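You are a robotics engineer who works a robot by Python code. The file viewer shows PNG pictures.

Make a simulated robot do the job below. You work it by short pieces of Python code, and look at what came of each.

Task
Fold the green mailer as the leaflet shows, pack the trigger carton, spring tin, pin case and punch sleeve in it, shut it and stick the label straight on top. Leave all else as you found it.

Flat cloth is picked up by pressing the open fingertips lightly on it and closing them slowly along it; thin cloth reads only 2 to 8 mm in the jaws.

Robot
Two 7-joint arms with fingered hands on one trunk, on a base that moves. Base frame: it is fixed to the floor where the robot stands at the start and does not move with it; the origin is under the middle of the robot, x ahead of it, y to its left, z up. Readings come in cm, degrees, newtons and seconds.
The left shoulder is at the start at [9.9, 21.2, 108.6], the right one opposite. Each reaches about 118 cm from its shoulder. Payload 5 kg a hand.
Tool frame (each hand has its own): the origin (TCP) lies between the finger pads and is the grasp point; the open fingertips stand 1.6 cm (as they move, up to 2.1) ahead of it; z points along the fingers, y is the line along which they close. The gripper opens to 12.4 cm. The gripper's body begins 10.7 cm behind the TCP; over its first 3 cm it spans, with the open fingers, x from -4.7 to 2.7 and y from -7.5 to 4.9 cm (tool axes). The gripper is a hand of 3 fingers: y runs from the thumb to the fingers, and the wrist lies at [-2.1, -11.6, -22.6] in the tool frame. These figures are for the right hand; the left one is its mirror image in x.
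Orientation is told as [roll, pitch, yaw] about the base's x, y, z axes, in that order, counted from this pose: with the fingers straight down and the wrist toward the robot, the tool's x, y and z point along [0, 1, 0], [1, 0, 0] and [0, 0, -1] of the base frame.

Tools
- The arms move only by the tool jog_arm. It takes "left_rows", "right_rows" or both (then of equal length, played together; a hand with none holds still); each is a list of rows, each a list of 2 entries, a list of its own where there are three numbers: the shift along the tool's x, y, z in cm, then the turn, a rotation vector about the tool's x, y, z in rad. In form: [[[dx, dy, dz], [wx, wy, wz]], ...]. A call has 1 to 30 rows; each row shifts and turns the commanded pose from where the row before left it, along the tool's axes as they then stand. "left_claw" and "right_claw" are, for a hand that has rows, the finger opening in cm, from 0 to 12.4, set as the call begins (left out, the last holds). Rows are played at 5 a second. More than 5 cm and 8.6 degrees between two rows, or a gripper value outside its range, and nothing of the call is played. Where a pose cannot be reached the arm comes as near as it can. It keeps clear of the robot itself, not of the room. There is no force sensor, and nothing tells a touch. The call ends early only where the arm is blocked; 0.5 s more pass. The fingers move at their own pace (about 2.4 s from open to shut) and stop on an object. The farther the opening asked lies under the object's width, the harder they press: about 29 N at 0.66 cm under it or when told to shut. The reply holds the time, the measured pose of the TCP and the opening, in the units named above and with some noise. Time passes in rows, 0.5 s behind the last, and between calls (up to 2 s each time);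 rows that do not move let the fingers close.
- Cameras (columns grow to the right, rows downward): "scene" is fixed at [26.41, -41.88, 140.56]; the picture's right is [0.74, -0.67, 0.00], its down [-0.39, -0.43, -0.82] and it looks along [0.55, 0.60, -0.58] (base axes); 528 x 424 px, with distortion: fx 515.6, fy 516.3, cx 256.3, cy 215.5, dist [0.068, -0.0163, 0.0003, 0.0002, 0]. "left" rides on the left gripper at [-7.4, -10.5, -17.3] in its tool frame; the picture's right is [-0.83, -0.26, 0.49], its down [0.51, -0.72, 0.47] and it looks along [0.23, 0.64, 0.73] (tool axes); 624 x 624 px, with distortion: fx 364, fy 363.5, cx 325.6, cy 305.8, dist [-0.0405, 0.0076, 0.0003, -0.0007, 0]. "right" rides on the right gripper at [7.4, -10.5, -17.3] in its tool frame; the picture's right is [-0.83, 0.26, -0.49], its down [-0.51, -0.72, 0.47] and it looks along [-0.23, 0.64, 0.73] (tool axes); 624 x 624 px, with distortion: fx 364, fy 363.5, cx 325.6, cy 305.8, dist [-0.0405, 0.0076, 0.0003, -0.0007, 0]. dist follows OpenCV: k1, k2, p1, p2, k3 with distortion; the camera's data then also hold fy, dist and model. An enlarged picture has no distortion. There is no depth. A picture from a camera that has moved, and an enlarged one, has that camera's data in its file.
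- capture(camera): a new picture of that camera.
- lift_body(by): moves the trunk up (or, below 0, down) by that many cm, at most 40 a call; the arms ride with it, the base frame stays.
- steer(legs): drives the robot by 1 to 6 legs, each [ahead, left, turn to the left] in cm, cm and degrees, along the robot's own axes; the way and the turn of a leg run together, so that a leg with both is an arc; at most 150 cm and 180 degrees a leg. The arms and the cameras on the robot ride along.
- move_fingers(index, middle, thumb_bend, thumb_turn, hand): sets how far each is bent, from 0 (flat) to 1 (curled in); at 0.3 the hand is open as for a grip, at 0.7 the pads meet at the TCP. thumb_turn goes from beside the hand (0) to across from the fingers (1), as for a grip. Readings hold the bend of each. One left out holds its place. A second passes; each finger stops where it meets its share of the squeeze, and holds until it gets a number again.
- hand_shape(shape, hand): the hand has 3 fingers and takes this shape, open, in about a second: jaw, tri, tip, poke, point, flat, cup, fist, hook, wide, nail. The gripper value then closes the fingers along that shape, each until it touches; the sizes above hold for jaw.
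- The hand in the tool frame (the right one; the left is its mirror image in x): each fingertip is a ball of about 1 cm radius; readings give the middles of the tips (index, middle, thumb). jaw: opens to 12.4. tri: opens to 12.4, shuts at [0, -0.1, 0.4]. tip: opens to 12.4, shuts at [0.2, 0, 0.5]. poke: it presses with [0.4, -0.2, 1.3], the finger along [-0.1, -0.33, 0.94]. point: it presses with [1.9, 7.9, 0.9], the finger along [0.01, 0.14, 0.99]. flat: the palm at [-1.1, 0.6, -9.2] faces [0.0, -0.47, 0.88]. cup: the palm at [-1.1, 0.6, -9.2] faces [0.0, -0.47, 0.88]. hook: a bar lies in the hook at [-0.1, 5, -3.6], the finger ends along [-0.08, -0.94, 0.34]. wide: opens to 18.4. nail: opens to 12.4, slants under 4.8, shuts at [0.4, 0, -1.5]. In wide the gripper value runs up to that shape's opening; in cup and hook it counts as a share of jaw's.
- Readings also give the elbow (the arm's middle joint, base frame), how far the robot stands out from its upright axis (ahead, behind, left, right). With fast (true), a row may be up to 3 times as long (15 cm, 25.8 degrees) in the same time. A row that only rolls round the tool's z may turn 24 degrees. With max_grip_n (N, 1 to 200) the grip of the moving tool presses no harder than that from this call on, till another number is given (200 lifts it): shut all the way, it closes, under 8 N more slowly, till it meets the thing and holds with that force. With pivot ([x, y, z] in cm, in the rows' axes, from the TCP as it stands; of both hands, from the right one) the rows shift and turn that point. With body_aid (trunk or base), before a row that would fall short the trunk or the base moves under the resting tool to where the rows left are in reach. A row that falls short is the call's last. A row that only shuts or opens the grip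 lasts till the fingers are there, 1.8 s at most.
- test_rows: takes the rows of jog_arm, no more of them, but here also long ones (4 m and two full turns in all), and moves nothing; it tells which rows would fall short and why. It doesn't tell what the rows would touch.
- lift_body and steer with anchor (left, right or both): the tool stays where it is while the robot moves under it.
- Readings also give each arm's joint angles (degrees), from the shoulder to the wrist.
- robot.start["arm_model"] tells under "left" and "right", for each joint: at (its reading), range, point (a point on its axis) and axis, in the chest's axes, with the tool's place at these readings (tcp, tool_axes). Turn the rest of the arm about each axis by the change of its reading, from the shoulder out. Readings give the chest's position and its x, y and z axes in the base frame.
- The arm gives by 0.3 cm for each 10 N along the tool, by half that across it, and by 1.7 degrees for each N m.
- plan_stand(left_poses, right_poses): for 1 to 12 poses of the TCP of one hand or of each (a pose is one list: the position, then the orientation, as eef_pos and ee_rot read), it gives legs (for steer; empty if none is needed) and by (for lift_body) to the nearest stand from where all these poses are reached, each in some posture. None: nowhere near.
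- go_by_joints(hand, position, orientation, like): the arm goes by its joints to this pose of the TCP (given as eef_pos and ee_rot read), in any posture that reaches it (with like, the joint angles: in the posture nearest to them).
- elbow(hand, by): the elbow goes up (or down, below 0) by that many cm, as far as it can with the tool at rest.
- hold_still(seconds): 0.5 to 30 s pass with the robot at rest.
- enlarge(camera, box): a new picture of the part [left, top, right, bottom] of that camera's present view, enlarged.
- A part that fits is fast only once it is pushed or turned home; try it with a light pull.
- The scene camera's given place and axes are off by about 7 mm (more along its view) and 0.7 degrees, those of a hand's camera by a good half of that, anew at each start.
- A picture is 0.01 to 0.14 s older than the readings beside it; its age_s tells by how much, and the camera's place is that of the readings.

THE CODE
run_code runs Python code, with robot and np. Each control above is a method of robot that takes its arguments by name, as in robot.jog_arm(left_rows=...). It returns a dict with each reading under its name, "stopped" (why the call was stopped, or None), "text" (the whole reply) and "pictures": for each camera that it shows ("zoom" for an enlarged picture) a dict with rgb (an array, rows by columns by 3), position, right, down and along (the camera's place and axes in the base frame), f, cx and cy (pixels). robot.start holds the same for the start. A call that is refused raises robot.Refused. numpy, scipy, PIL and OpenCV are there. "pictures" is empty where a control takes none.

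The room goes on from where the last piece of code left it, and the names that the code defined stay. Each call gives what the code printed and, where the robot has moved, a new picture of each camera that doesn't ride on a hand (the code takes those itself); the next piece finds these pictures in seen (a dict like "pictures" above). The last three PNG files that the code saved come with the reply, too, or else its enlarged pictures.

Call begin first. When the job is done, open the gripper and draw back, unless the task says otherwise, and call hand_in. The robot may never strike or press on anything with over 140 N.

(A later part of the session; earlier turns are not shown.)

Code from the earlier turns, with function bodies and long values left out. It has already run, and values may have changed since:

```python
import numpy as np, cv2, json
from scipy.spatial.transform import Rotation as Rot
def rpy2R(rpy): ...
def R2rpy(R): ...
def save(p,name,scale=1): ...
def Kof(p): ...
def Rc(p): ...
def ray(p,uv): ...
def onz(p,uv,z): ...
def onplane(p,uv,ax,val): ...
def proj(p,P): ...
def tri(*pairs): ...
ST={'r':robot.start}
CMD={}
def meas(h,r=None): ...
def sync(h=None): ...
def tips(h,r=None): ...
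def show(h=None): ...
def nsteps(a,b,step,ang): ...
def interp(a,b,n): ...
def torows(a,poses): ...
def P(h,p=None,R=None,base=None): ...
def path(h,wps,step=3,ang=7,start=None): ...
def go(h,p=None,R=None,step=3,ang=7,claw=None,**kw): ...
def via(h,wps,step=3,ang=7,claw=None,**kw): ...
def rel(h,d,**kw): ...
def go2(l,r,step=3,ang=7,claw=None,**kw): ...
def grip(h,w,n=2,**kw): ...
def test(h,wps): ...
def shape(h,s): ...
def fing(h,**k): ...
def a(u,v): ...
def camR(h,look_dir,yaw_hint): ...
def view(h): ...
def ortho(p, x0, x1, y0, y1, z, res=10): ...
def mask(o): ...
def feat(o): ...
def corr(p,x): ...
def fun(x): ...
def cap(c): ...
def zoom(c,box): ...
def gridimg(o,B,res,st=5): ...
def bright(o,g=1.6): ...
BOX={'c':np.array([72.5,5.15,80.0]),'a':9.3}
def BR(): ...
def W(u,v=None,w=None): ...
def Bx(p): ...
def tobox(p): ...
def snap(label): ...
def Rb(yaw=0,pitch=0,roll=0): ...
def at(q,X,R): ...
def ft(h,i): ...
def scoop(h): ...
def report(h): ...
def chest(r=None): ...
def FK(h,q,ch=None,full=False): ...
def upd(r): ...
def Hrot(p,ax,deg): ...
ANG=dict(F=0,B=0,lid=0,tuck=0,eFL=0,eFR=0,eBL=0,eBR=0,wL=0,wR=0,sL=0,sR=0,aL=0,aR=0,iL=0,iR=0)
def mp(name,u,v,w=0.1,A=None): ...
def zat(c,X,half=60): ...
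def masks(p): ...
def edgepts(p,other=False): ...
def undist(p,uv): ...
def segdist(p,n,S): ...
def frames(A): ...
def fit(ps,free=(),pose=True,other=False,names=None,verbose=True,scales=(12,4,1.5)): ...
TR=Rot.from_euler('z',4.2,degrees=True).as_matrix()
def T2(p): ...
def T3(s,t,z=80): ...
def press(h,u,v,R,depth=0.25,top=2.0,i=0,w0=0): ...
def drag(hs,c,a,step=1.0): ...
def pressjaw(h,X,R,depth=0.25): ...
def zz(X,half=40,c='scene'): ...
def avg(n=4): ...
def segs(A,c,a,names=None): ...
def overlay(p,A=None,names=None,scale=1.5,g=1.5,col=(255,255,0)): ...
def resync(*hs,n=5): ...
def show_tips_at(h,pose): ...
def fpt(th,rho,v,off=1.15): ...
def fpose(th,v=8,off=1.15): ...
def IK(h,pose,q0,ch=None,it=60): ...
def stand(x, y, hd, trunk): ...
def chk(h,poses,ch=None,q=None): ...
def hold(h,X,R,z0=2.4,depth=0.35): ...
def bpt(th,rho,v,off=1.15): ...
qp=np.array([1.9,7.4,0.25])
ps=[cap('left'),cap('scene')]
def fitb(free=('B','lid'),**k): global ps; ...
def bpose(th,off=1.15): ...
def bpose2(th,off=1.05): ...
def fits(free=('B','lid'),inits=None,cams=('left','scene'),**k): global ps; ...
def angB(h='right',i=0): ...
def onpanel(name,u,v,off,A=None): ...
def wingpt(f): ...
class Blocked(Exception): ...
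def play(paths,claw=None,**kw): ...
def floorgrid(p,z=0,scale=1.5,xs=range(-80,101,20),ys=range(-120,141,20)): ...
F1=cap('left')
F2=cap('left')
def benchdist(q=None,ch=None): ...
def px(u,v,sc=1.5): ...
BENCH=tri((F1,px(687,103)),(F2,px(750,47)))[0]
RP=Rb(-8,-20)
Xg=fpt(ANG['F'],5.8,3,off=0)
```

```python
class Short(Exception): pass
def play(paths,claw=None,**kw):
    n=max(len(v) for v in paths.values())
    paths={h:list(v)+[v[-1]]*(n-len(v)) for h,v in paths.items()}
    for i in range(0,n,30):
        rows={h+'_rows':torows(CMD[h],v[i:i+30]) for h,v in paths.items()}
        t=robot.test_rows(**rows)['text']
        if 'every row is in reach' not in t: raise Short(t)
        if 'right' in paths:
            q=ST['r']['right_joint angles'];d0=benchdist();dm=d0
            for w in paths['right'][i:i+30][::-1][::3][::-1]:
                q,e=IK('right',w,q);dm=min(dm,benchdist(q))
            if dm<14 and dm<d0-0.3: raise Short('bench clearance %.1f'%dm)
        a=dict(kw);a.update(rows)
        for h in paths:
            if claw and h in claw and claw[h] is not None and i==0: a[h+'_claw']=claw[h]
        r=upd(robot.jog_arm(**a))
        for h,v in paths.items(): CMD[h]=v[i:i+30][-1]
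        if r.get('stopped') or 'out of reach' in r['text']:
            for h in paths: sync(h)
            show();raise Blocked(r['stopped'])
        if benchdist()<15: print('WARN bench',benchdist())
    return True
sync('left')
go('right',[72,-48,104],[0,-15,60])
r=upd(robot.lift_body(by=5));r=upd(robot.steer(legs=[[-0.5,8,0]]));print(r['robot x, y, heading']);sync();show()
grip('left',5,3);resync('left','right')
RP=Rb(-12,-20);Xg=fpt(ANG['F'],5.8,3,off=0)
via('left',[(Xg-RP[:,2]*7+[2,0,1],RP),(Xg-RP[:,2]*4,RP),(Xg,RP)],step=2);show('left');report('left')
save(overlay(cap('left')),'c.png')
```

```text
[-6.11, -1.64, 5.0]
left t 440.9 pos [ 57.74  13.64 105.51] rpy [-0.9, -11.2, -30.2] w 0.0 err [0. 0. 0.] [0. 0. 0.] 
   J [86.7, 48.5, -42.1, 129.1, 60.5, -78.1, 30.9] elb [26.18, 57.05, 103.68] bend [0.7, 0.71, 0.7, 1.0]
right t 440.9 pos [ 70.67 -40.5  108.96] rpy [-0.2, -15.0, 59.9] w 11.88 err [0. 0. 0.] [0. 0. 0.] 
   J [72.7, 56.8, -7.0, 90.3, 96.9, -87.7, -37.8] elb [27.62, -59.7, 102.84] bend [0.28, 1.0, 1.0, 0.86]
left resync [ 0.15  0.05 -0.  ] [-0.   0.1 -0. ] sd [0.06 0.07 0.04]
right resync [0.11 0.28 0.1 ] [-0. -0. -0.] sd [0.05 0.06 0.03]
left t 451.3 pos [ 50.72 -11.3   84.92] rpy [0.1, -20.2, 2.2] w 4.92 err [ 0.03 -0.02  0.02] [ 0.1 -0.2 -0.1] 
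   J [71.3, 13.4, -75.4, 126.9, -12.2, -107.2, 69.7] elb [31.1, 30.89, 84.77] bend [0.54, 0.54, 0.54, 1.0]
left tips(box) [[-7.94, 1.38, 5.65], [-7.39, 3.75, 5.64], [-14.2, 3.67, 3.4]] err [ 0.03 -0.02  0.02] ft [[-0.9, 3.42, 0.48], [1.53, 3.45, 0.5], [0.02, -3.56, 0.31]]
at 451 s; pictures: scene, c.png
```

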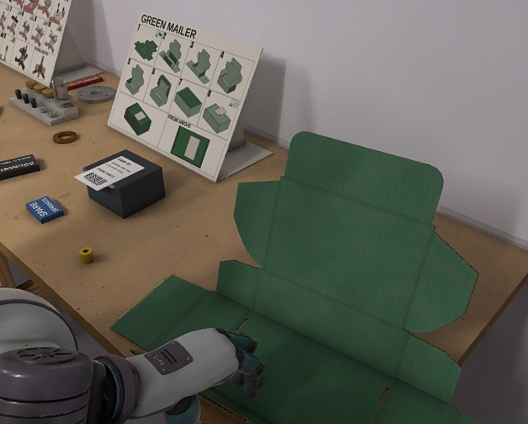

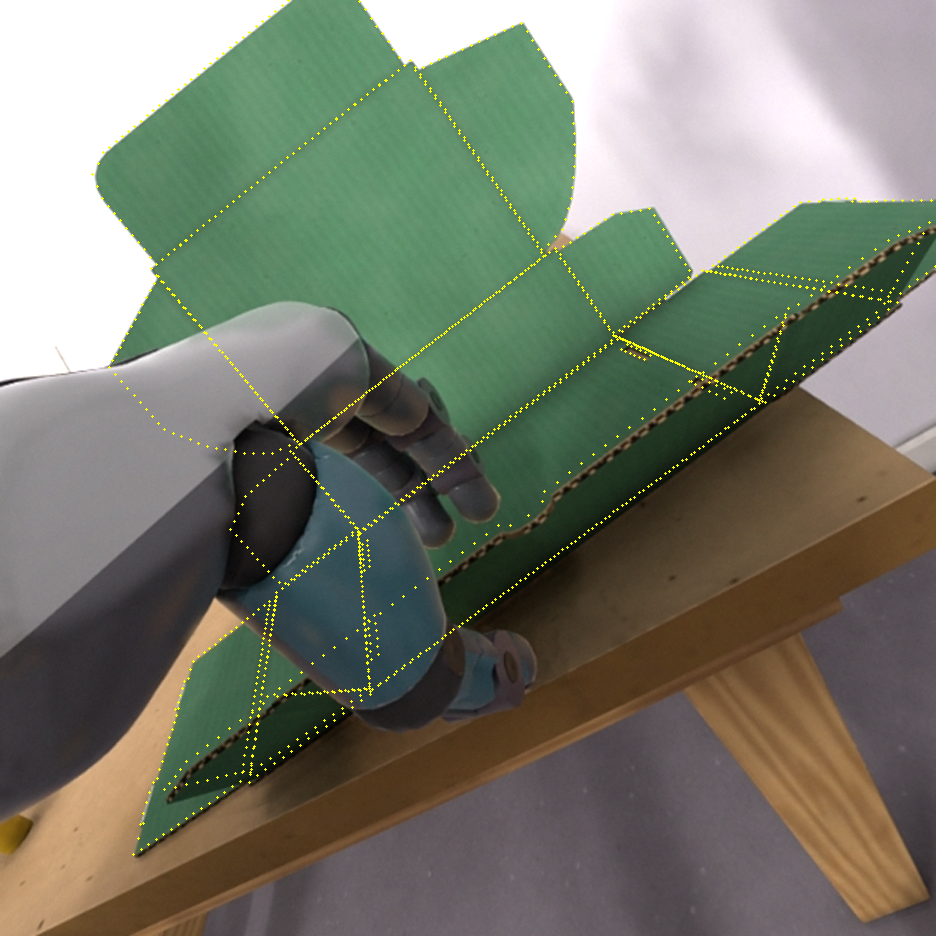

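```python
def tabledist(h,q=None,ztop=80):
    q=ST['r'][h+'_joint angles'] if q is None else q
    pts=FK(h,q,None,True)[2];S=np.linspace(pts[3],pts[5],12);st=S@TR
    d=np.stack([np.maximum(47.57-st[:,0],0),np.maximum(-30.9-st[:,1],0),np.maximum(S[:,2]-ztop,0)],1)
    return np.linalg.norm(d,axis=1).min()
def elb(h,z):
    by=z-ST['r'][h+'_elbow'][2]
    if abs(by)>2: upd(robot.elbow(hand=h,by=float(by)))
    print(h,'elbow',ST['r'][h+'_elbow'],ST['r'][h+'_joint angles'])
elb('left',105)
grip('left',0,4,max_grip_n=15);report('left')
rel('left',[0,0,0.5])
drag(['left'],T3(66,-7),6,step=1.0)
rel('left',[0,0,-0.5])
fits(('B','lid','F'),[{}],other=True,scales=(25,12,4,1.5));print(T2(BOX['c']));show('left')
save(overlay(ps[1],scale=2),'d.png')
```

```text
left elbow [43.38, 32.71, 103.98] [101.3, 14.5, -100.4, 126.9, 11.3, -107.4, 102.7]
left tips(box) [[-10.2, 2.05, 4.8], [-9.99, 4.48, 4.75], [-11.92, 3.3, 4.25]] err [0.03 0.07 0.03] ft [[-0.81, 0.91, 0.48], [1.61, 0.61, 0.41], [0.05, -1.11, 0.32]]
fits c [65.32 -3.65 80.  ] a -1.50 {'B': 76.3, 'lid': -1.4, 'F': 57.3} score 3.21
[64.88 -8.43]
left t 459.8 pos [54.97 -0.37 85.18] rpy [0.0, -20.5, -6.3] w 0.28 err [-0.04 -0.05  0.28] [-0.1 -0.5 -0.3] 
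   J [106.1, 33.6, -102.8, 132.1, 9.8, -86.1, 95.8] elb [37.74, 47.48, 108.87] bend [0.71, 0.71, 0.68, 1.0]
at 460 s; pictures: scene, d.png
```

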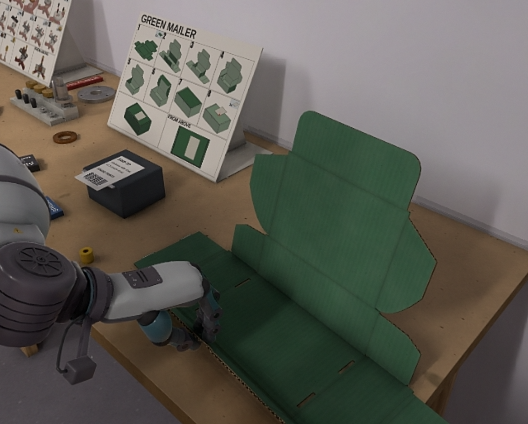

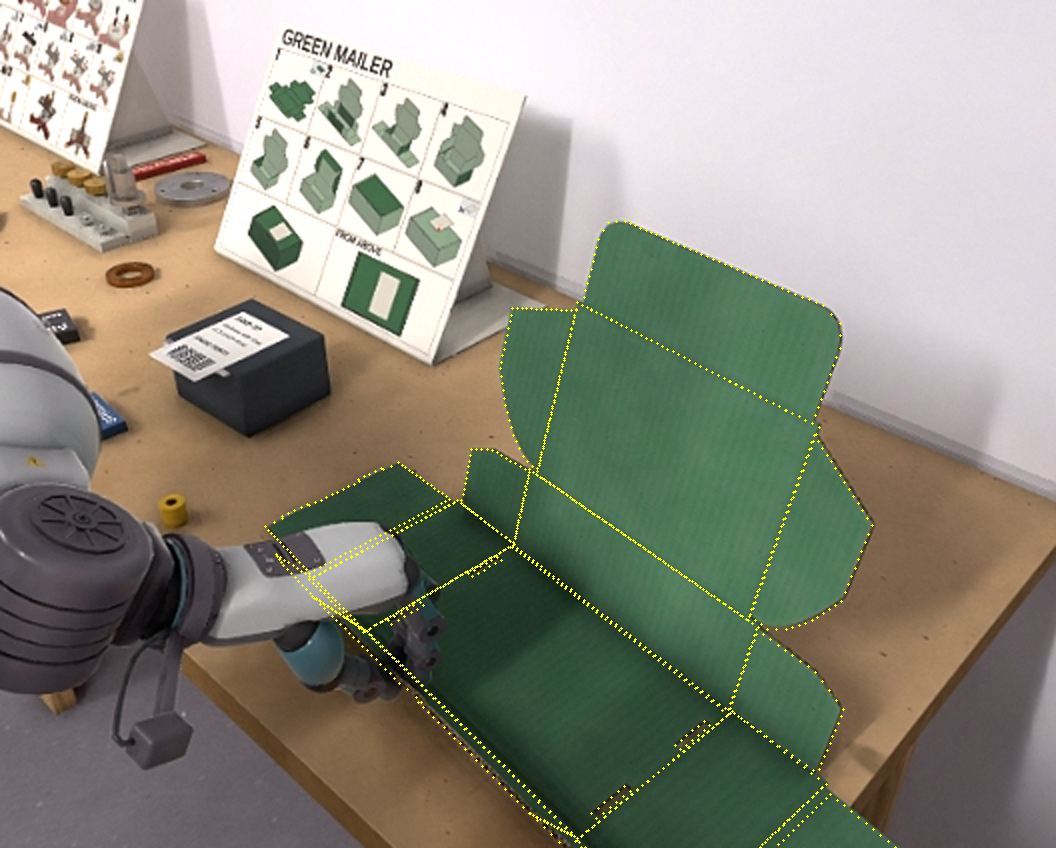

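```python
grip('left',5,4,max_grip_n=200);rel('left',[0,0,8]);grip('left',0,3)
fits(('B','lid','F','wR'),other=True)
RHL=Rb(-12,-11)
go('left',W(-2.6,-13.8,12),RHL);show('left')
def bpose2(th,off=1.05,v=-10):
    return at(qp,bpt(th,6.5,v,off),Rb(np.interp(th,[60,90,120],[102,105,105]),np.interp(th,[50,90,120],[-42,-32,-24])))
qp=np.array([1.9,7.75,0.0])
chk('right',[bpose2(66,2.5,-24),bpose2(66,2.5),bpose2(90),bpose2(130)])
hold('left',W(-2.6,-13.8,0),RHL,z0=2.3,depth=0.45);show('left')
w=bpose2(66,2.5,-26)
via('right',[(w[0]+[0,-3,8],w[1]),w,bpose2(66,2.5)],step=2);show('right');report('right')
fits(('B','lid','wR'),other=True);save(overlay(ps[0]),'c.png')
```

```text
fits c [65.17 -3.67 80.  ] a -1.52 {'B': 74.9, 'lid': -0.3, 'F': 56.9, 'wR': 20.8} score 3.06
left t 468.4 pos [ 62.06 -17.33  92.17] rpy [-0.1, -11.1, -13.7] w 0.01 err [-0.15  0.07  0.17] [-0.1 -0.1 -0.2] 
   J [113.3, 13.9, -93.1, 111.4, 34.3, -80.6, 84.1] elb [45.71, 32.33, 114.01] bend [0.7, 0.72, 0.72, 1.0]
   right [  96.   30.  -48.   11.  124. -110. -114.] e 1.8 elb [ 45. -40. 105.] wrist [ 85. -55.  92.]
   right [  90.   28.  -46.   30.  126.  -98. -102.] e 0.0 elb [ 44. -39. 100.] wrist [ 87. -42.  91.]
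   right [ 86.  36. -46.  50. 125. -93. -94.] e 0.0 elb [ 40. -45.  99.] wrist [ 84. -41.  96.]
   right [ 82.  43. -48.  67. 121. -86. -86.] e 0.0 elb [ 37. -50.  99.] wrist [ 79. -39.  99.]
left hold at 1.5 e 0.45
left tips(box) [[-2.2, -14.72, 1.57], [-2.09, -12.45, 1.72], [-3.1, -13.63, 1.64]] err [-0.01 -0.08  0.45] ft [[-0.73, 0.49, 0.49], [1.51, 0.15, 0.26], [0.14, -0.59, 0.2]]
left t 472.5 pos [ 62.2  -17.48  81.95] rpy [-0.2, -11.2, -13.7] w 0.01 err [-0.01 -0.08  0.45] [-0.2 -0.1 -0.2] 
   J [106.7, 13.4, -98.8, 107.6, 25.2, -75.9, 87.0] elb [44.9, 32.24, 108.36] bend [0.7, 0.72, 0.72, 1.0]
Traceback (most recent call last):
  File "code55", line 12, in <module>
    via('right',[(w[0]+[0,-3,8],w[1]),w,bpose2(66,2.5)],step=2);show('right');report('right')
    ~~~^^^^^^^^^^^^^^^^^^^^^^^^^^^^^^^^^^^^^^^^^^^^^^^^^^^^^^^^
  File "code53", line 9, in play
    if 'every row is in reach' not in t: raise Short(t)
                                         ^^^^^^^^^^^^^^
Short: right hand would fall short: row 12, 15, 16 (row 12: joint 6 at its end (1 is at the shoulder); short by 1.8 cm and 4.0 degrees; another posture of the arm reaches the last pose; with body_aid the robot looks for a place from which the rows are in reach)
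right fingertips at the last pose, as now bent (base frame): [[77.6, -14.1, 85.0], [83.0, -24.2, 85.2], [78.2, -19.2, 85.1]]
at 472 s; pictures: scene
```

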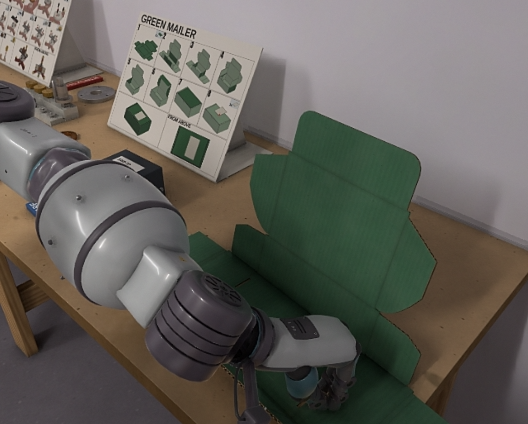

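```python
via('right',[at(qp,W(8,-28,12),Rb(75,-35)),at(qp,W(13.5,-24,6),Rb(84,-40)),at(qp,W(13.5,-14,5.3),Rb(95,-40)),bpose2(66,2.0)],step=2);show('right');report('right')
via('right',[bpose2(t) for t in range(72,113,4)],step=0.9);report('right');report('left');print(angB())
ANG['B']=109;fits(('B','lid','wR'),[{},dict(lid=-10,wR=5)],other=True);a1=overlay(ps[1],scale=1.5);a3=overlay(ps[0],scale=1.2);print(angB())
via('right',[bpose2(t) for t in range(116,127,3)],step=0.9);report('right');report('left');print(angB())
ANG['B']=122;fits(('B','lid','wR'),[dict(lid=-15,wR=0),dict(lid=-8,wR=-15)],other=True);print(angB())
save(np.hstack([a3,overlay(ps[0],scale=1.2)]),'c.png');save(np.hstack([a1,overlay(ps[1],scale=1.5)]),'d.png')
```

```text
right t 478.3 pos [ 80.22 -19.72  80.36] rpy [-0.1, -37.7, 101.1] w 11.88 err [ 0.06 -0.1  -0.14] [-0.3 -0.1 -0. ] 
   J [84.8, 23.1, -17.1, 32.9, 100.4, -104.9, -97.9] elb [43.29, -36.23, 97.18] bend [0.28, 1.0, 1.0, 0.86]
right tips(box) [[12.19, -10.07, 5.03], [17.89, -20.06, 5.31], [13.09, -15.25, 5.12]] err [ 0.06 -0.1  -0.14] ft [[1.98, 7.73, 0.07], [-1.41, -0.8, -6.87], [2.23, 3.63, -3.22]]
right tips(box) [[6.2, -10.03, 6.43], [12.18, -19.53, 8.94], [7.25, -15.05, 7.59]] err [-0.04 -0.04 -0.05] ft [[1.98, 7.73, 0.07], [-1.41, -0.8, -6.87], [2.23, 3.63, -3.22]]
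left tips(box) [[-2.19, -14.75, 1.5], [-2.1, -12.48, 1.71], [-3.11, -13.66, 1.63]] err [-0.02 -0.11  0.44] ft [[-0.73, 0.49, 0.55], [1.51, 0.15, 0.26], [0.14, -0.59, 0.2]]
114.1332233457812
fits c [65.17 -3.47 80.  ] a -1.04 {'B': 116.0, 'lid': -2.3, 'wR': 19.5} score 4.16
114.81953959400805
right tips(box) [[5.09, -9.95, 6.29], [10.82, -19.64, 9.01], [5.93, -15.16, 7.52]] err [ 0.   -0.2   0.16] ft [[1.76, 7.92, 0.06], [-1.41, -0.8, -6.87], [2.23, 3.63, -3.22]]
left tips(box) [[-2.42, -14.78, 1.54], [-2.31, -12.5, 1.75], [-3.33, -13.68, 1.67]] err [-0.12  0.05  0.48] ft [[-0.73, 0.49, 0.55], [1.51, 0.15, 0.26], [0.14, -0.59, 0.2]]
123.2825041033707
fits c [64.59 -3.57 80.  ] a 0.66 {'B': 119.3, 'lid': -5.3, 'wR': 13.1} score 4.33
121.13133297867846
at 482 s; pictures: scene, c.png, d.png
```

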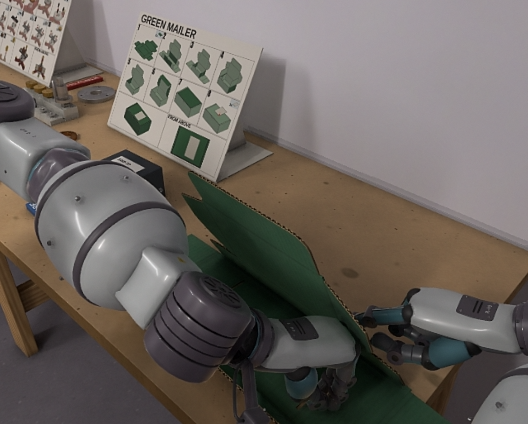

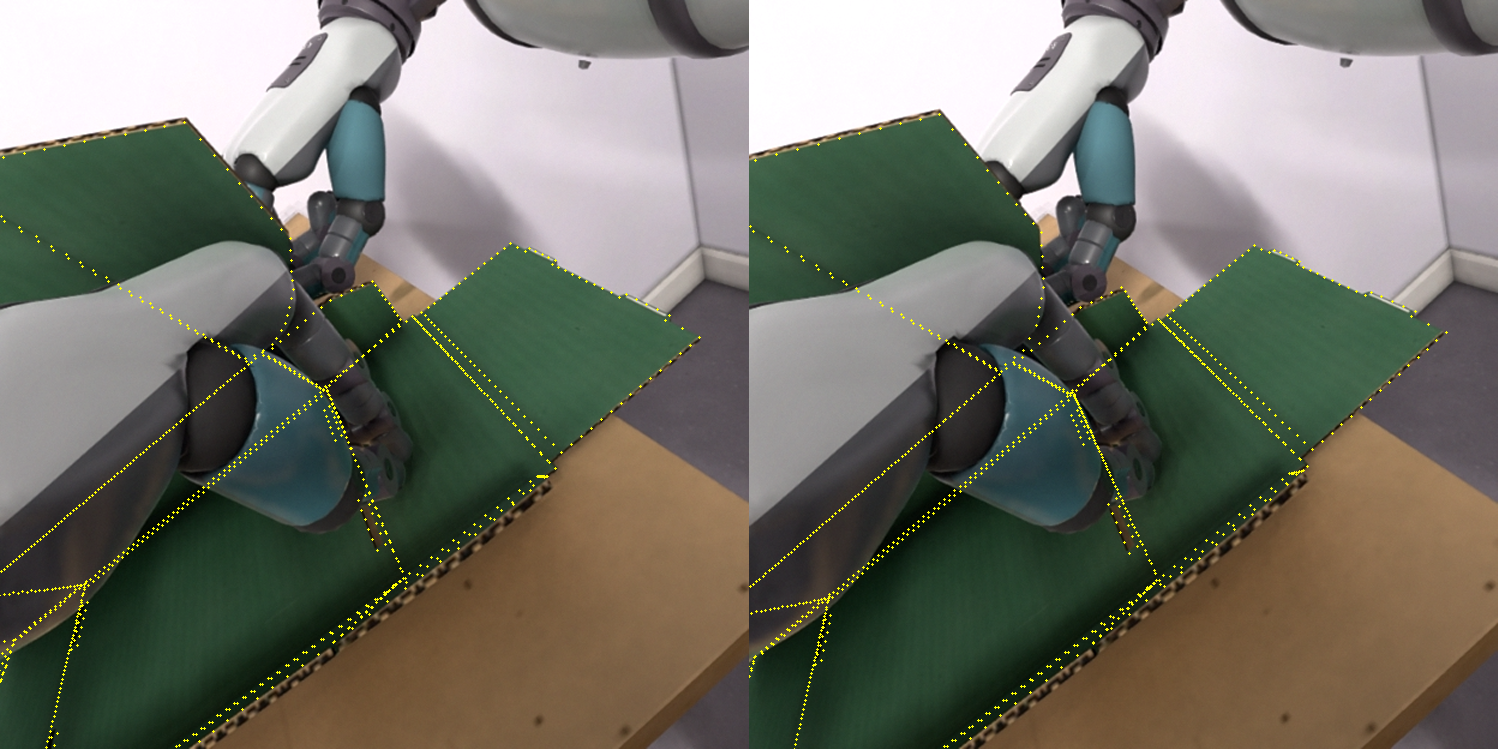

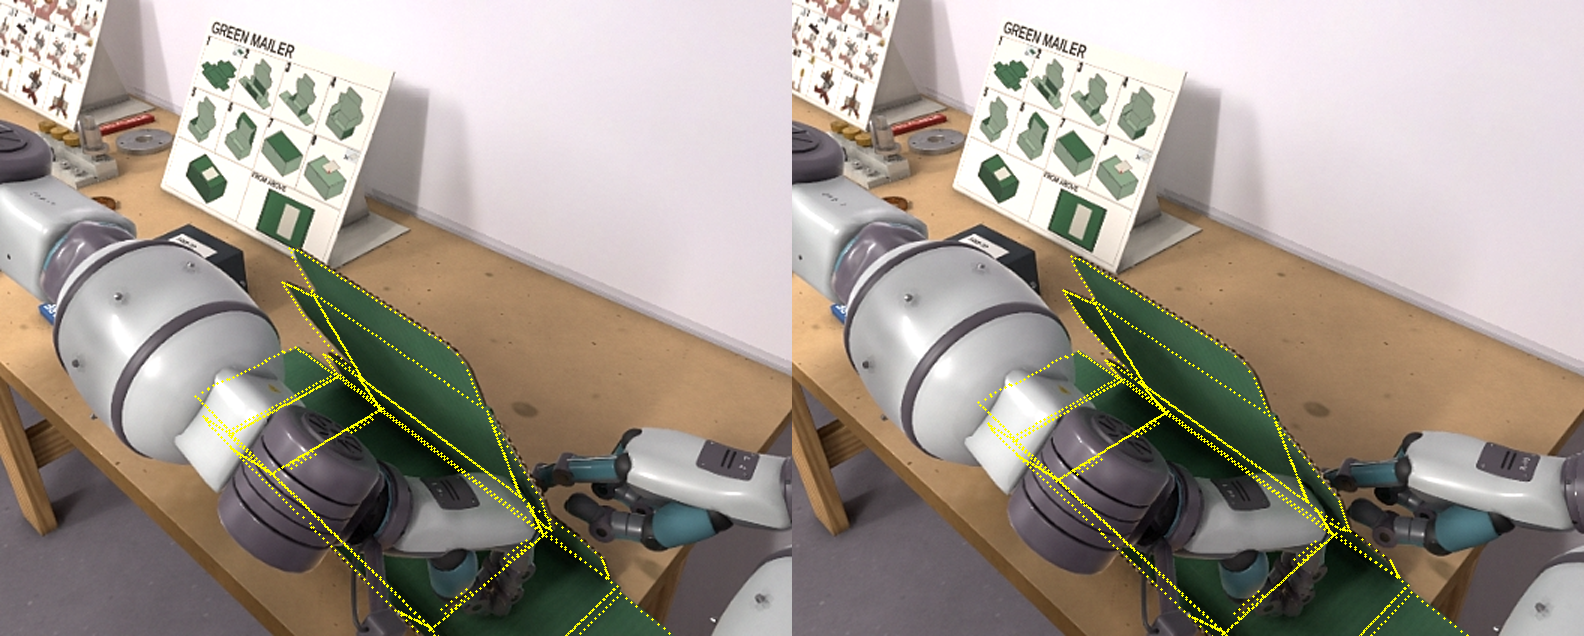

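```python
Xh=CMD['left'][0]+CMD['left'][1]@np.array([0.3,0,0.4])+[0,0,-0.1];Rh0=CMD['left'][1].copy()
for dp in (6,12):
    go('left',*at([0.3,0,0.4],Xh,Rot.from_rotvec(BR()[:,1]*np.radians(dp)).as_matrix()@Rh0),ang=2)
    fits(('B','lid','wR'),[dict(lid=ANG['lid']-7,wR=ANG['wR']-7),dict(lid=ANG['lid']-3,wR=ANG['wR']-18)],other=True);print(angB());report('left')
save(overlay(ps[0]),'c.png');save(overlay(ps[1],scale=2),'d.png')
```

```text
fits c [63.95 -3.57 80.  ] a 1.81 {'B': 118.3, 'lid': -9.8, 'wR': 6.2} score 4.48
117.4536171695629
left tips(box) [[-1.98, -14.65, 1.5], [-1.73, -12.39, 1.69], [-2.68, -13.58, 1.78]] err [-0.17 -0.03  0.57] ft [[-0.73, 0.49, 0.55], [1.51, 0.15, 0.26], [0.11, -0.43, 0.15]]
fits c [63.99 -3.67 80.  ] a 1.91 {'B': 113.0, 'lid': -5.2, 'wR': -8.7} score 4.61
117.6546073004265
left tips(box) [[-2.02, -14.57, 1.32], [-1.75, -12.31, 1.5], [-2.8, -13.43, 1.59]] err [-0.14 -0.06  0.41] ft [[-0.73, 0.49, 0.55], [1.51, 0.15, 0.26], [0.15, -0.56, 0.23]]
at 485 s; pictures: scene, c.png, d.png
```

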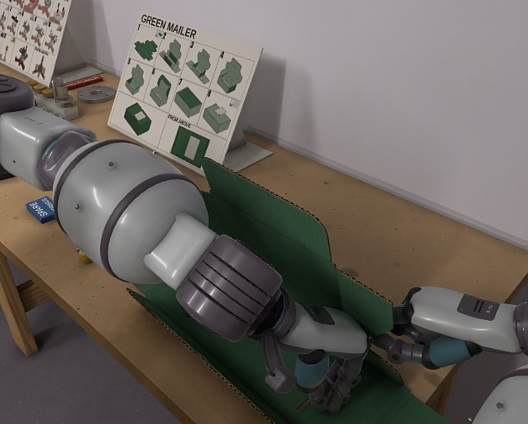

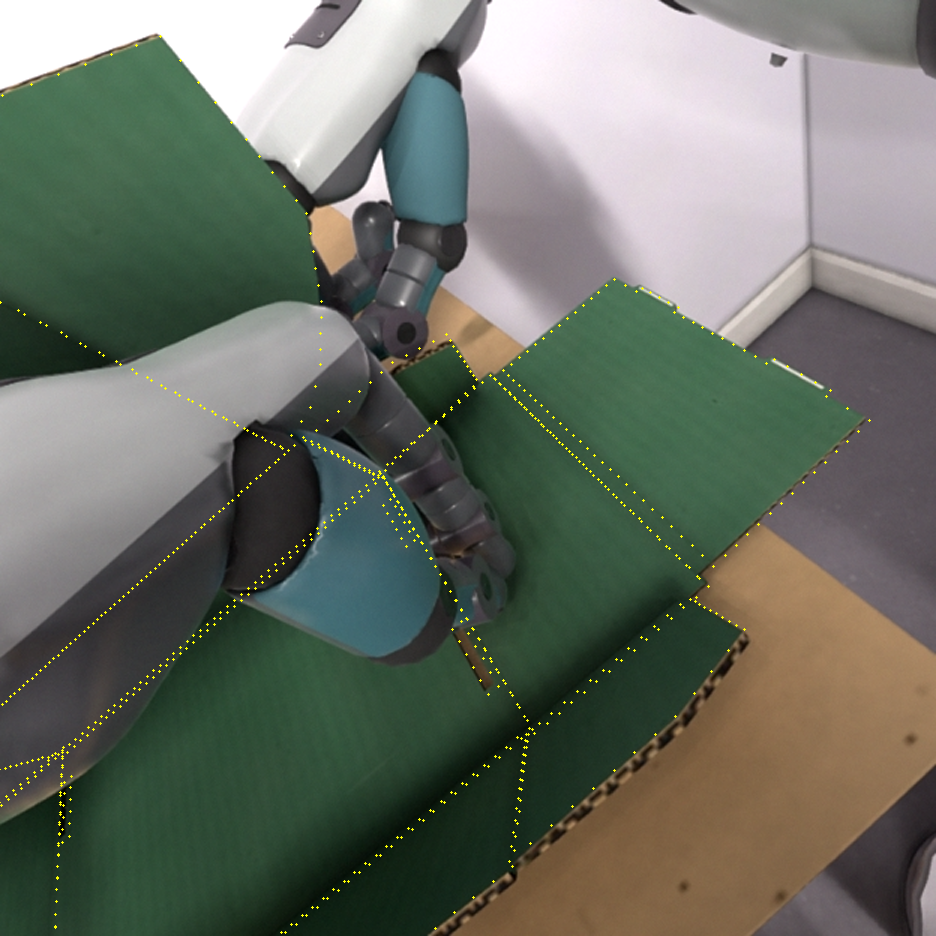

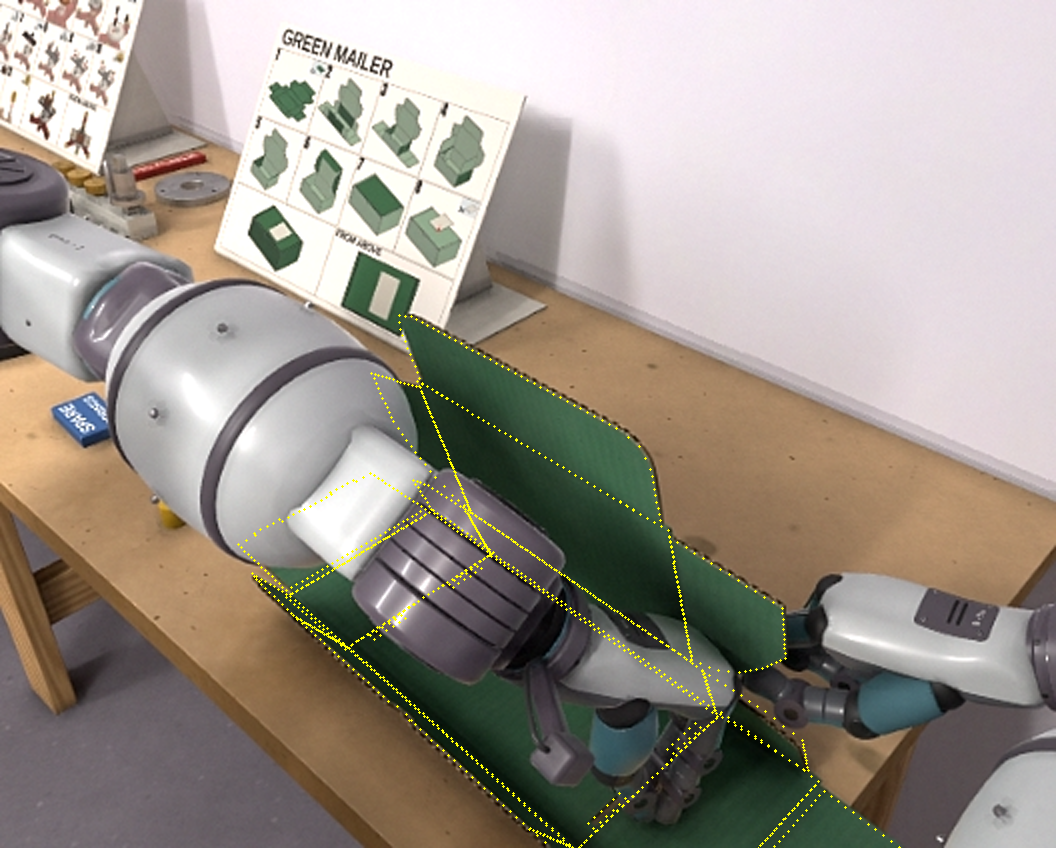

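```python
via('right',[bpose2(t) for t in range(116,71,-6)]+[bpose2(68,2.0)],step=1.0)
rel('left',[0,0,2]);go('left',W(-1.5,-7.5,3.2),Rb(-20,-11))
fits(('B','lid','wR'),[dict(B=b,lid=-2,wR=2) for b in (78,86)],other=True)
hold('left',W(-1.5,-7.5,0),Rb(-20,-11),z0=2.3,depth=0.6)
via('right',[bpose2(t,v=-7.5) for t in range(72,122,4)],step=0.9);print(angB())
ANG['B']=118;fits(('lid','wR'),[dict(lid=-15),dict(lid=-25)],other=True);print(angB());report('left')
save(overlay(ps[0]),'c.png');save(overlay(ps[1],scale=2),'d.png')
```

```text
fits c [64.   -3.66 80.  ] a 1.67 {'B': 88.7, 'lid': 1.2, 'wR': -1.7} score 4.05
left hold at 1.3 e 0.7
left tips(box) [[-1.25, -8.37, 1.56], [-0.84, -6.13, 1.77], [-1.95, -7.29, 1.65]] err [-0.05  0.02  0.7 ] ft [[-0.73, 0.49, 0.55], [1.51, 0.15, 0.26], [0.04, -0.5, 0.26]]
116.40037712352468
fits c [63.99 -3.7  80.  ] a 1.74 {'lid': -6.6, 'wR': -2.7} score 4.36
116.35831070035414
left tips(box) [[-1.27, -8.34, 1.55], [-0.86, -6.1, 1.76], [-1.9, -7.01, 1.67]] err [-0.07  0.01  0.69] ft [[-0.73, 0.49, 0.55], [1.51, 0.15, 0.26], [0.3, -0.52, 0.22]]
at 498 s; pictures: scene, c.png, d.png
```

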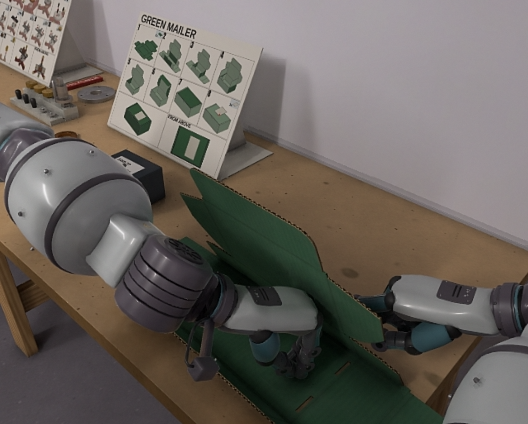

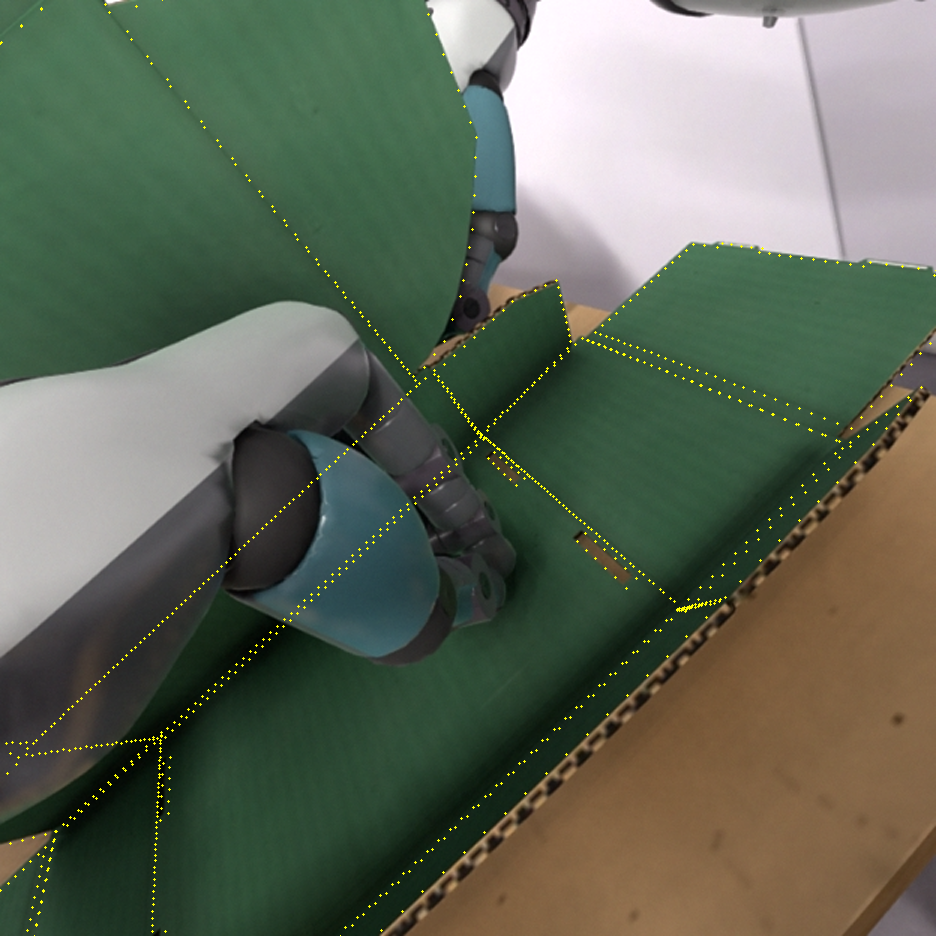

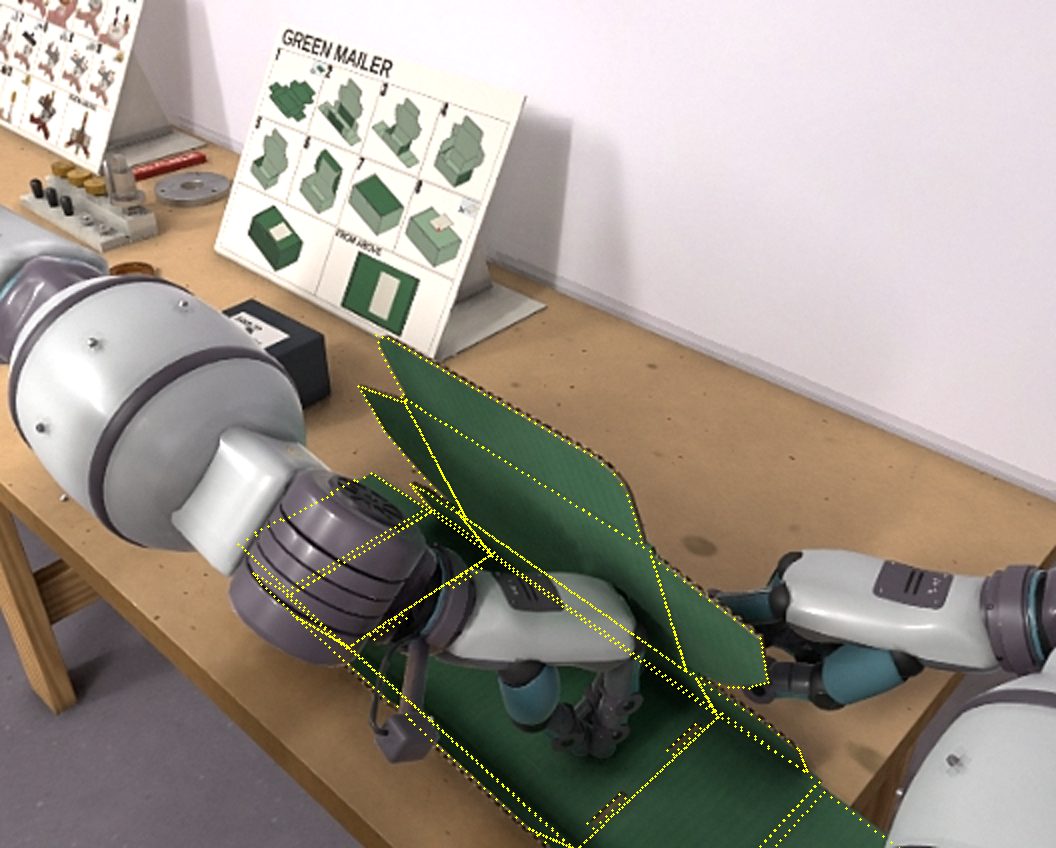

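```python
Xh=CMD['left'][0]+CMD['left'][1]@np.array([0.3,0,0.4]);Rh0=CMD['left'][1].copy()
for dp in (8,15):
    go('left',*at([0.3,0,0.4],Xh+[0,0,-0.005*dp],Rot.from_rotvec(BR()[:,1]*np.radians(dp)).as_matrix()@Rh0),ang=2)
    ANG['B']=angB();fits(('lid','wR'),[dict(lid=ANG['lid']-7),dict(lid=ANG['lid']-15)],other=True);print(angB());report('left')
a1=overlay(ps[1],scale=1.5)
go('left',*at([0.3,0,0.4],Xh,Rh0),ang=3)
via('right',[bpose2(t,v=-7.5) for t in range(114,71,-6)]+[bpose2(68,2.0,v=-7.5)],step=1.0)
fits(('B','lid','wR'),[dict(B=b,lid=-8,wR=0) for b in (82,90)],other=True)
save(np.hstack([a1,overlay(ps[1],scale=1.5)]),'d.png')
```

```text
fits c [63.68 -3.73 80.  ] a 1.76 {'lid': -15.8, 'wR': -3.9} score 4.42
114.32524261531928
left tips(box) [[-1.14, -8.39, 1.32], [-0.71, -6.15, 1.48], [-1.86, -7.27, 1.6]] err [-0.25 -0.08  0.52] ft [[-0.73, 0.49, 0.55], [1.51, 0.15, 0.26], [0.06, -0.54, 0.15]]
fits c [63.51 -3.78 80.  ] a 2.01 {'lid': -24.5, 'wR': -4.1} score 4.61
113.02451985891092
left tips(box) [[-0.88, -8.36, 1.38], [-0.42, -6.12, 1.49], [-1.51, -7.19, 1.66]] err [-0.12 -0.09  0.62] ft [[-0.73, 0.49, 0.55], [1.51, 0.15, 0.26], [0.12, -0.51, 0.22]]
fits c [63.4  -3.74 80.  ] a 2.08 {'B': 86.5, 'lid': 0.2, 'wR': -1.3} score 4.20
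at 505 s; pictures: scene, d.png
```

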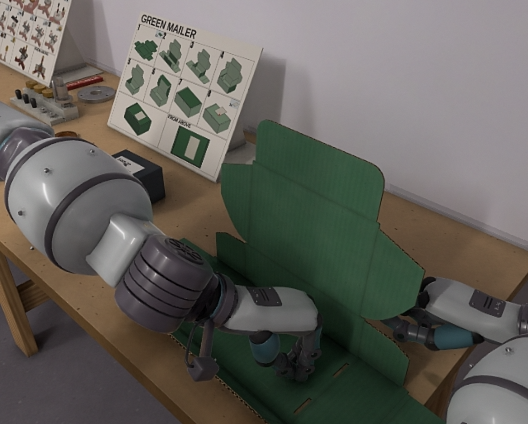

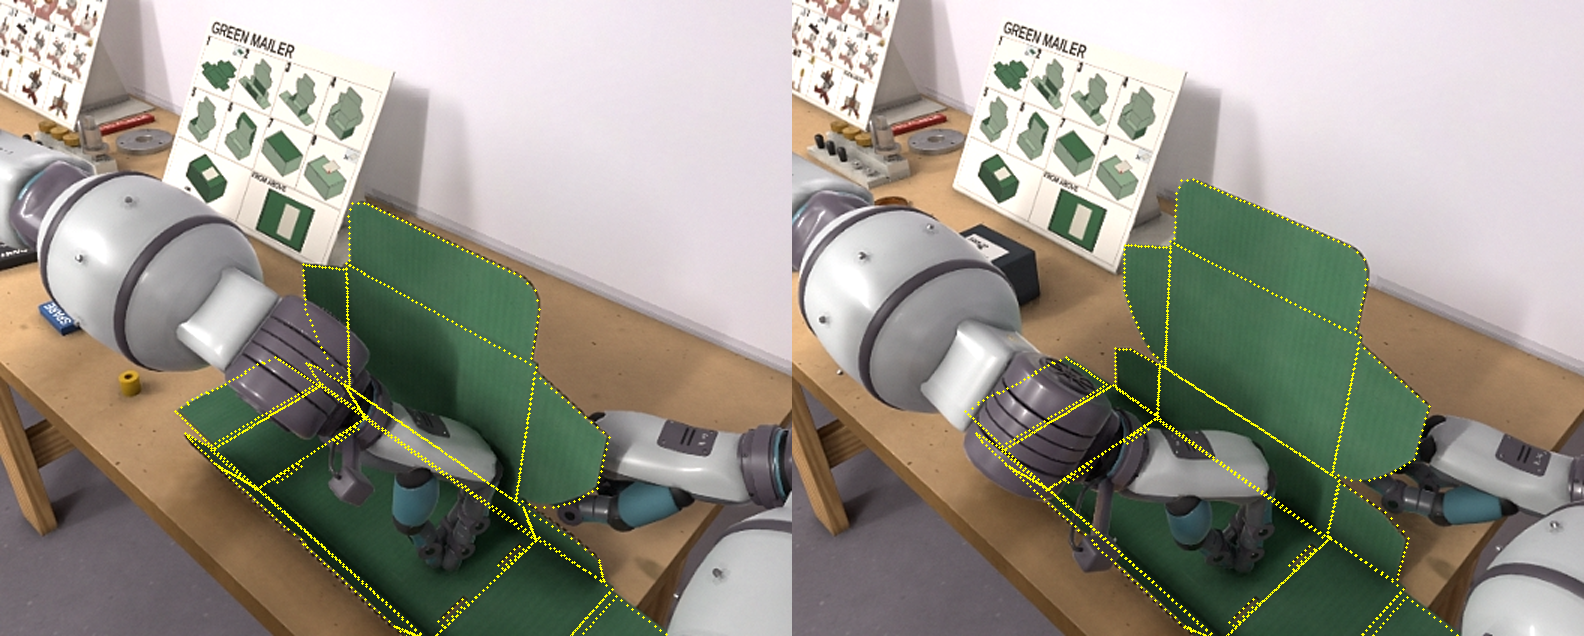

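```python
rel('left',[0,0,6]);go('left',W(-6,4,16),Rb(-25,-11));shape('left','point')
via('right',[at(qp,W(13.5,-16,5.3),Rb(94,-40)),at(qp,W(13.5,-24,6),Rb(84,-40)),at(qp,W(6,-29,14),Rb(72,-25))],step=2.5)
go('right',W(1,-24,18),Rb(70,-5));shape('right','jaw');grip('right',0,4);show()
qL=ft('left',0);print(qL,ST['r']['right_fingertips'])
def fpose(th,v=-2,off=1.1):
    return at(qL,fpt(th,6.2,v,off),Rb(-22,np.interp(th,[55,90,130],[-33,-28,-15])))
chk('left',[fpose(50,off=2.5),fpose(90),fpose(130)])
chk('right',[(W(2.8,-4,12),Rb(70,0)),(W(2.8,-4,1.5),Rb(70,0))])
```

```text
left t 521.5 pos [57.13  0.12 95.86] rpy [0.2, -11.0, -23.1] w 11.92 err [-0.13  0.08 -0.14] [ 0.2 -0.1 -0.1] 
   J [118.1, 39.9, -93.7, 129.8, 40.4, -67.7, 72.4] elb [36.19, 51.87, 118.35] bend [0.28, 1.0, 1.0, 0.87]
right t 521.5 pos [ 65.17 -27.66  97.97] rpy [0.0, -5.1, 71.9] w 0.01 err [-0.1   0.02 -0.03] [ 0.1 -0.  -0.2] 
   J [66.9, 51.8, -14.8, 103.7, 90.7, -88.5, -35.9] elb [27.65, -56.82, 97.62] bend [0.71, 0.72, 0.71, 1.0]
[-1.91  7.76  0.08] [[0.91, 0.45, 0.48], [-1.47, 0.22, 0.26], [-0.1, -0.49, 0.19]]
   left [  89.   39. -110.  138.  -26.  -80.   92.] e 0.0 elb [30. 51. 99.] wrist [24.  7. 92.]
   left [  96.   39. -104.  138.  -10.  -77.   89.] e 0.0 elb [ 33.  51. 103.] wrist [30.  7. 97.]
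   left [ 104.   38. -100.  133.   15.  -73.   84.] e 0.0 elb [ 36.  50. 108.] wrist [ 37.   6. 102.]
   right [ 75.  36. -32. 105.  73. -86. -22.] e 0.0 elb [ 36. -46.  94.] wrist [ 65. -19. 115.]
   right [ 67.  36. -34. 102.  69. -79. -28.] e 0.0 elb [ 32. -46.  90.] wrist [ 65. -19. 104.]
at 522 s; pictures: scene
```

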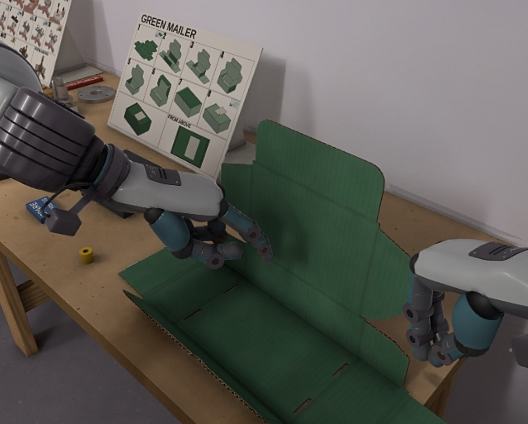

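```python
w=fpose(50,off=2.5)
via('left',[at(qL,W(-10,0,12),Rb(-30,-15)),at(qL,W(-15,-2,8),Rb(-28,-20)),w],step=2);show('left');report('left')
go('right',W(2.8,-4,14),Rb(70,-2));elb('right',103)
hold('right',W(2.8,-4,0),Rb(70,-2),z0=2.3,depth=0.55)
fits(('B','lid','F'),cams=('left','right','scene'),other=True)
def angF(h='left',i=0):
    p=Bx(tips(h))[i];d=np.array([-7.75-p[0],p[2]-0.15]);return np.degrees(np.arctan2(d[1],d[0])+np.arcsin(1.15/np.linalg.norm(d)))
via('left',[fpose(t) for t in range(54,127,4)],step=0.9);print(angF());report('left');report('right')
ANG['F']=angF();fits(('F',),cams=('left','right','scene'),other=True);print(angF());a1=overlay(ps[1],scale=1.2)
via('left',[fpose(t) for t in range(120,71,-6)]+[fpose(70,off=2.2)],step=1.0)
fits(('F','B'),[dict(F=f) for f in (78,88)],cams=('left','right','scene'),other=True)
save(np.hstack([a1,overlay(ps[1],scale=1.2)]),'c.png');save(overlay(ps[0]),'d.png')
```

```text
Traceback (most recent call last):
  File "code61", line 3, in <module>
    via('left',[at(qL,W(-10,0,12),Rb(-30,-15)),at(qL,W(-15,-2,8),Rb(-28,-20)),w],step=2);show('left');report('left')
    ~~~^^^^^^^^^^^^^^^^^^^^^^^^^^^^^^^^^^^^^^^^^^^^^^^^^^^^^^^^^^^^^^^^^^^^^^^^^^^^^^^^^
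  File "code53", line 9, in play
    if 'every row is in reach' not in t: raise Short(t)
                                         ^^^^^^^^^^^^^^
Short: left hand would fall short: row 8, 9, 10 (row 8: joint 4 at its end (1 is at the shoulder); short by 0.6 cm and 0.0 degrees; another posture of the arm reaches the last pose; with body_aid the robot looks for a place from which the rows are in reach)
left fingertips at the last pose, as now bent (base frame): [[49.8, -6.2, 83.4], [40.6, 0.6, 84.4], [44.8, -4.8, 83.9]]
at 523 s; pictures: scene
```

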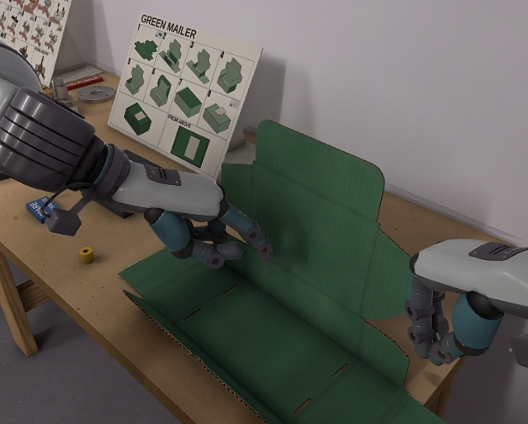

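```python
r=upd(robot.lift_body(by=9));sync();print(r['chest position'],r['trunk travel left (down, up)'])
go('left',*at(qL,W(-8,0,14),Rb(-28,-15)));resync('left','right')
w=fpose(50,off=2.5)
via('left',[at(qL,W(-15,-2,8.5),Rb(-28,-20)),w],step=2);show('left');report('left')
go('right',W(2.8,-4,14),Rb(70,-2));show('right')
hold('right',W(2.8,-4,0),Rb(70,-2),z0=2.3,depth=0.55)
fits(('B','lid','F'),cams=('left','right','scene'),other=True)
def angF(h='left',i=0):
    p=Bx(tips(h))[i];d=np.array([-7.75-p[0],p[2]-0.15]);return np.degrees(np.arctan2(d[1],d[0])+np.arcsin(1.15/np.linalg.norm(d)))
via('left',[fpose(t) for t in range(54,127,4)],step=0.9);print(angF());report('left');report('right')
ANG['F']=angF();fits(('F',),cams=('left','right','scene'),other=True);print(angF());a1=overlay(ps[1],scale=1.2)
via('left',[fpose(t) for t in range(120,71,-6)]+[fpose(70,off=2.2)],step=1.0)
fits(('F','B'),[dict(F=f) for f in (78,88)],cams=('left','right','scene'),other=True)
save(np.hstack([a1,overlay(ps[1],scale=1.2)]),'c.png');save(overlay(ps[0]),'d.png')
```

```text
[-2.45, -0.97, 130.17] [-48.4, 8.0]
left resync [-0.13  0.    0.1 ] [ 0.  -0.3  0.3] sd [0.05 0.07 0.02]
right resync [-0.05 -0.05  0.19] [-0.  -0.1 -0. ] sd [0.03 0.05 0.08]
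left t 531.7 pos [44.43 -2.16 79.1 ] rpy [0.4, -33.2, -20.0] w 11.92 err [ 0.11  0.04 -0.03] [ 0.2 -0.3  0.1] 
   J [38.7, 38.3, -71.0, 126.1, -34.4, -54.9, 69.8] elb [7.82, 48.41, 91.93] bend [0.28, 1.0, 1.0, 0.87]
left tips(box) [[-13.71, -1.88, 3.31], [-22.48, 5.18, 4.4], [-18.51, -0.38, 3.86]] err [ 0.11  0.04 -0.03] ft [[-1.89, 7.63, -0.05], [1.41, -0.79, -6.84], [-2.28, 3.74, -3.26]]
right t 533.9 pos [66.33 -7.67 93.91] rpy [0.0, -2.2, 72.0] w 0.01 err [-0.01 -0.04 -0.09] [ 0.2 -0.1 -0.1] 
   J [61.3, 34.7, -32.6, 99.9, 70.6, -79.5, -28.9] elb [31.77, -44.83, 100.07] bend [0.72, 0.7, 0.73, 1.0]
right hold at 1.3 e 0.61
right tips(box) [[2.05, -3.56, 1.57], [4.72, -3.93, 1.44], [3.33, -3.87, 2.03]] err [0.1  0.04 0.61] ft [[0.94, 0.07, 0.33], [-1.69, 0.64, 0.51], [-0.38, 0.24, -0.11]]
fits c [63.77 -3.55 80.  ] a 2.11 {'B': 90.2, 'lid': -4.8, 'F': 55.4} score 6.22
121.580807299422
left tips(box) [[-5.36, -2.14, 6.23], [-13.35, 4.75, 10.3], [-9.81, -0.71, 8.18]] err [-0.15 -0.16  0.27] ft [[-1.89, 7.63, -0.05], [1.41, -0.79, -6.84], [-2.28, 3.74, -3.26]]
right tips(box) [[1.68, -3.74, 1.56], [4.34, -4.12, 1.55], [2.97, -4.04, 2.02]] err [0.11 0.04 0.6 ] ft [[0.94, 0.07, 0.33], [-1.69, 0.62, 0.39], [-0.38, 0.24, -0.11]]
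fits c [63.73 -3.73 80.  ] a 2.16 {'F': 123.9} score 7.30
121.87436590293244
fits c [63.86 -3.71 80.  ] a 2.17 {'F': 81.6, 'B': 90.1} score 6.01
at 546 s; pictures: scene, c.png, d.png
```

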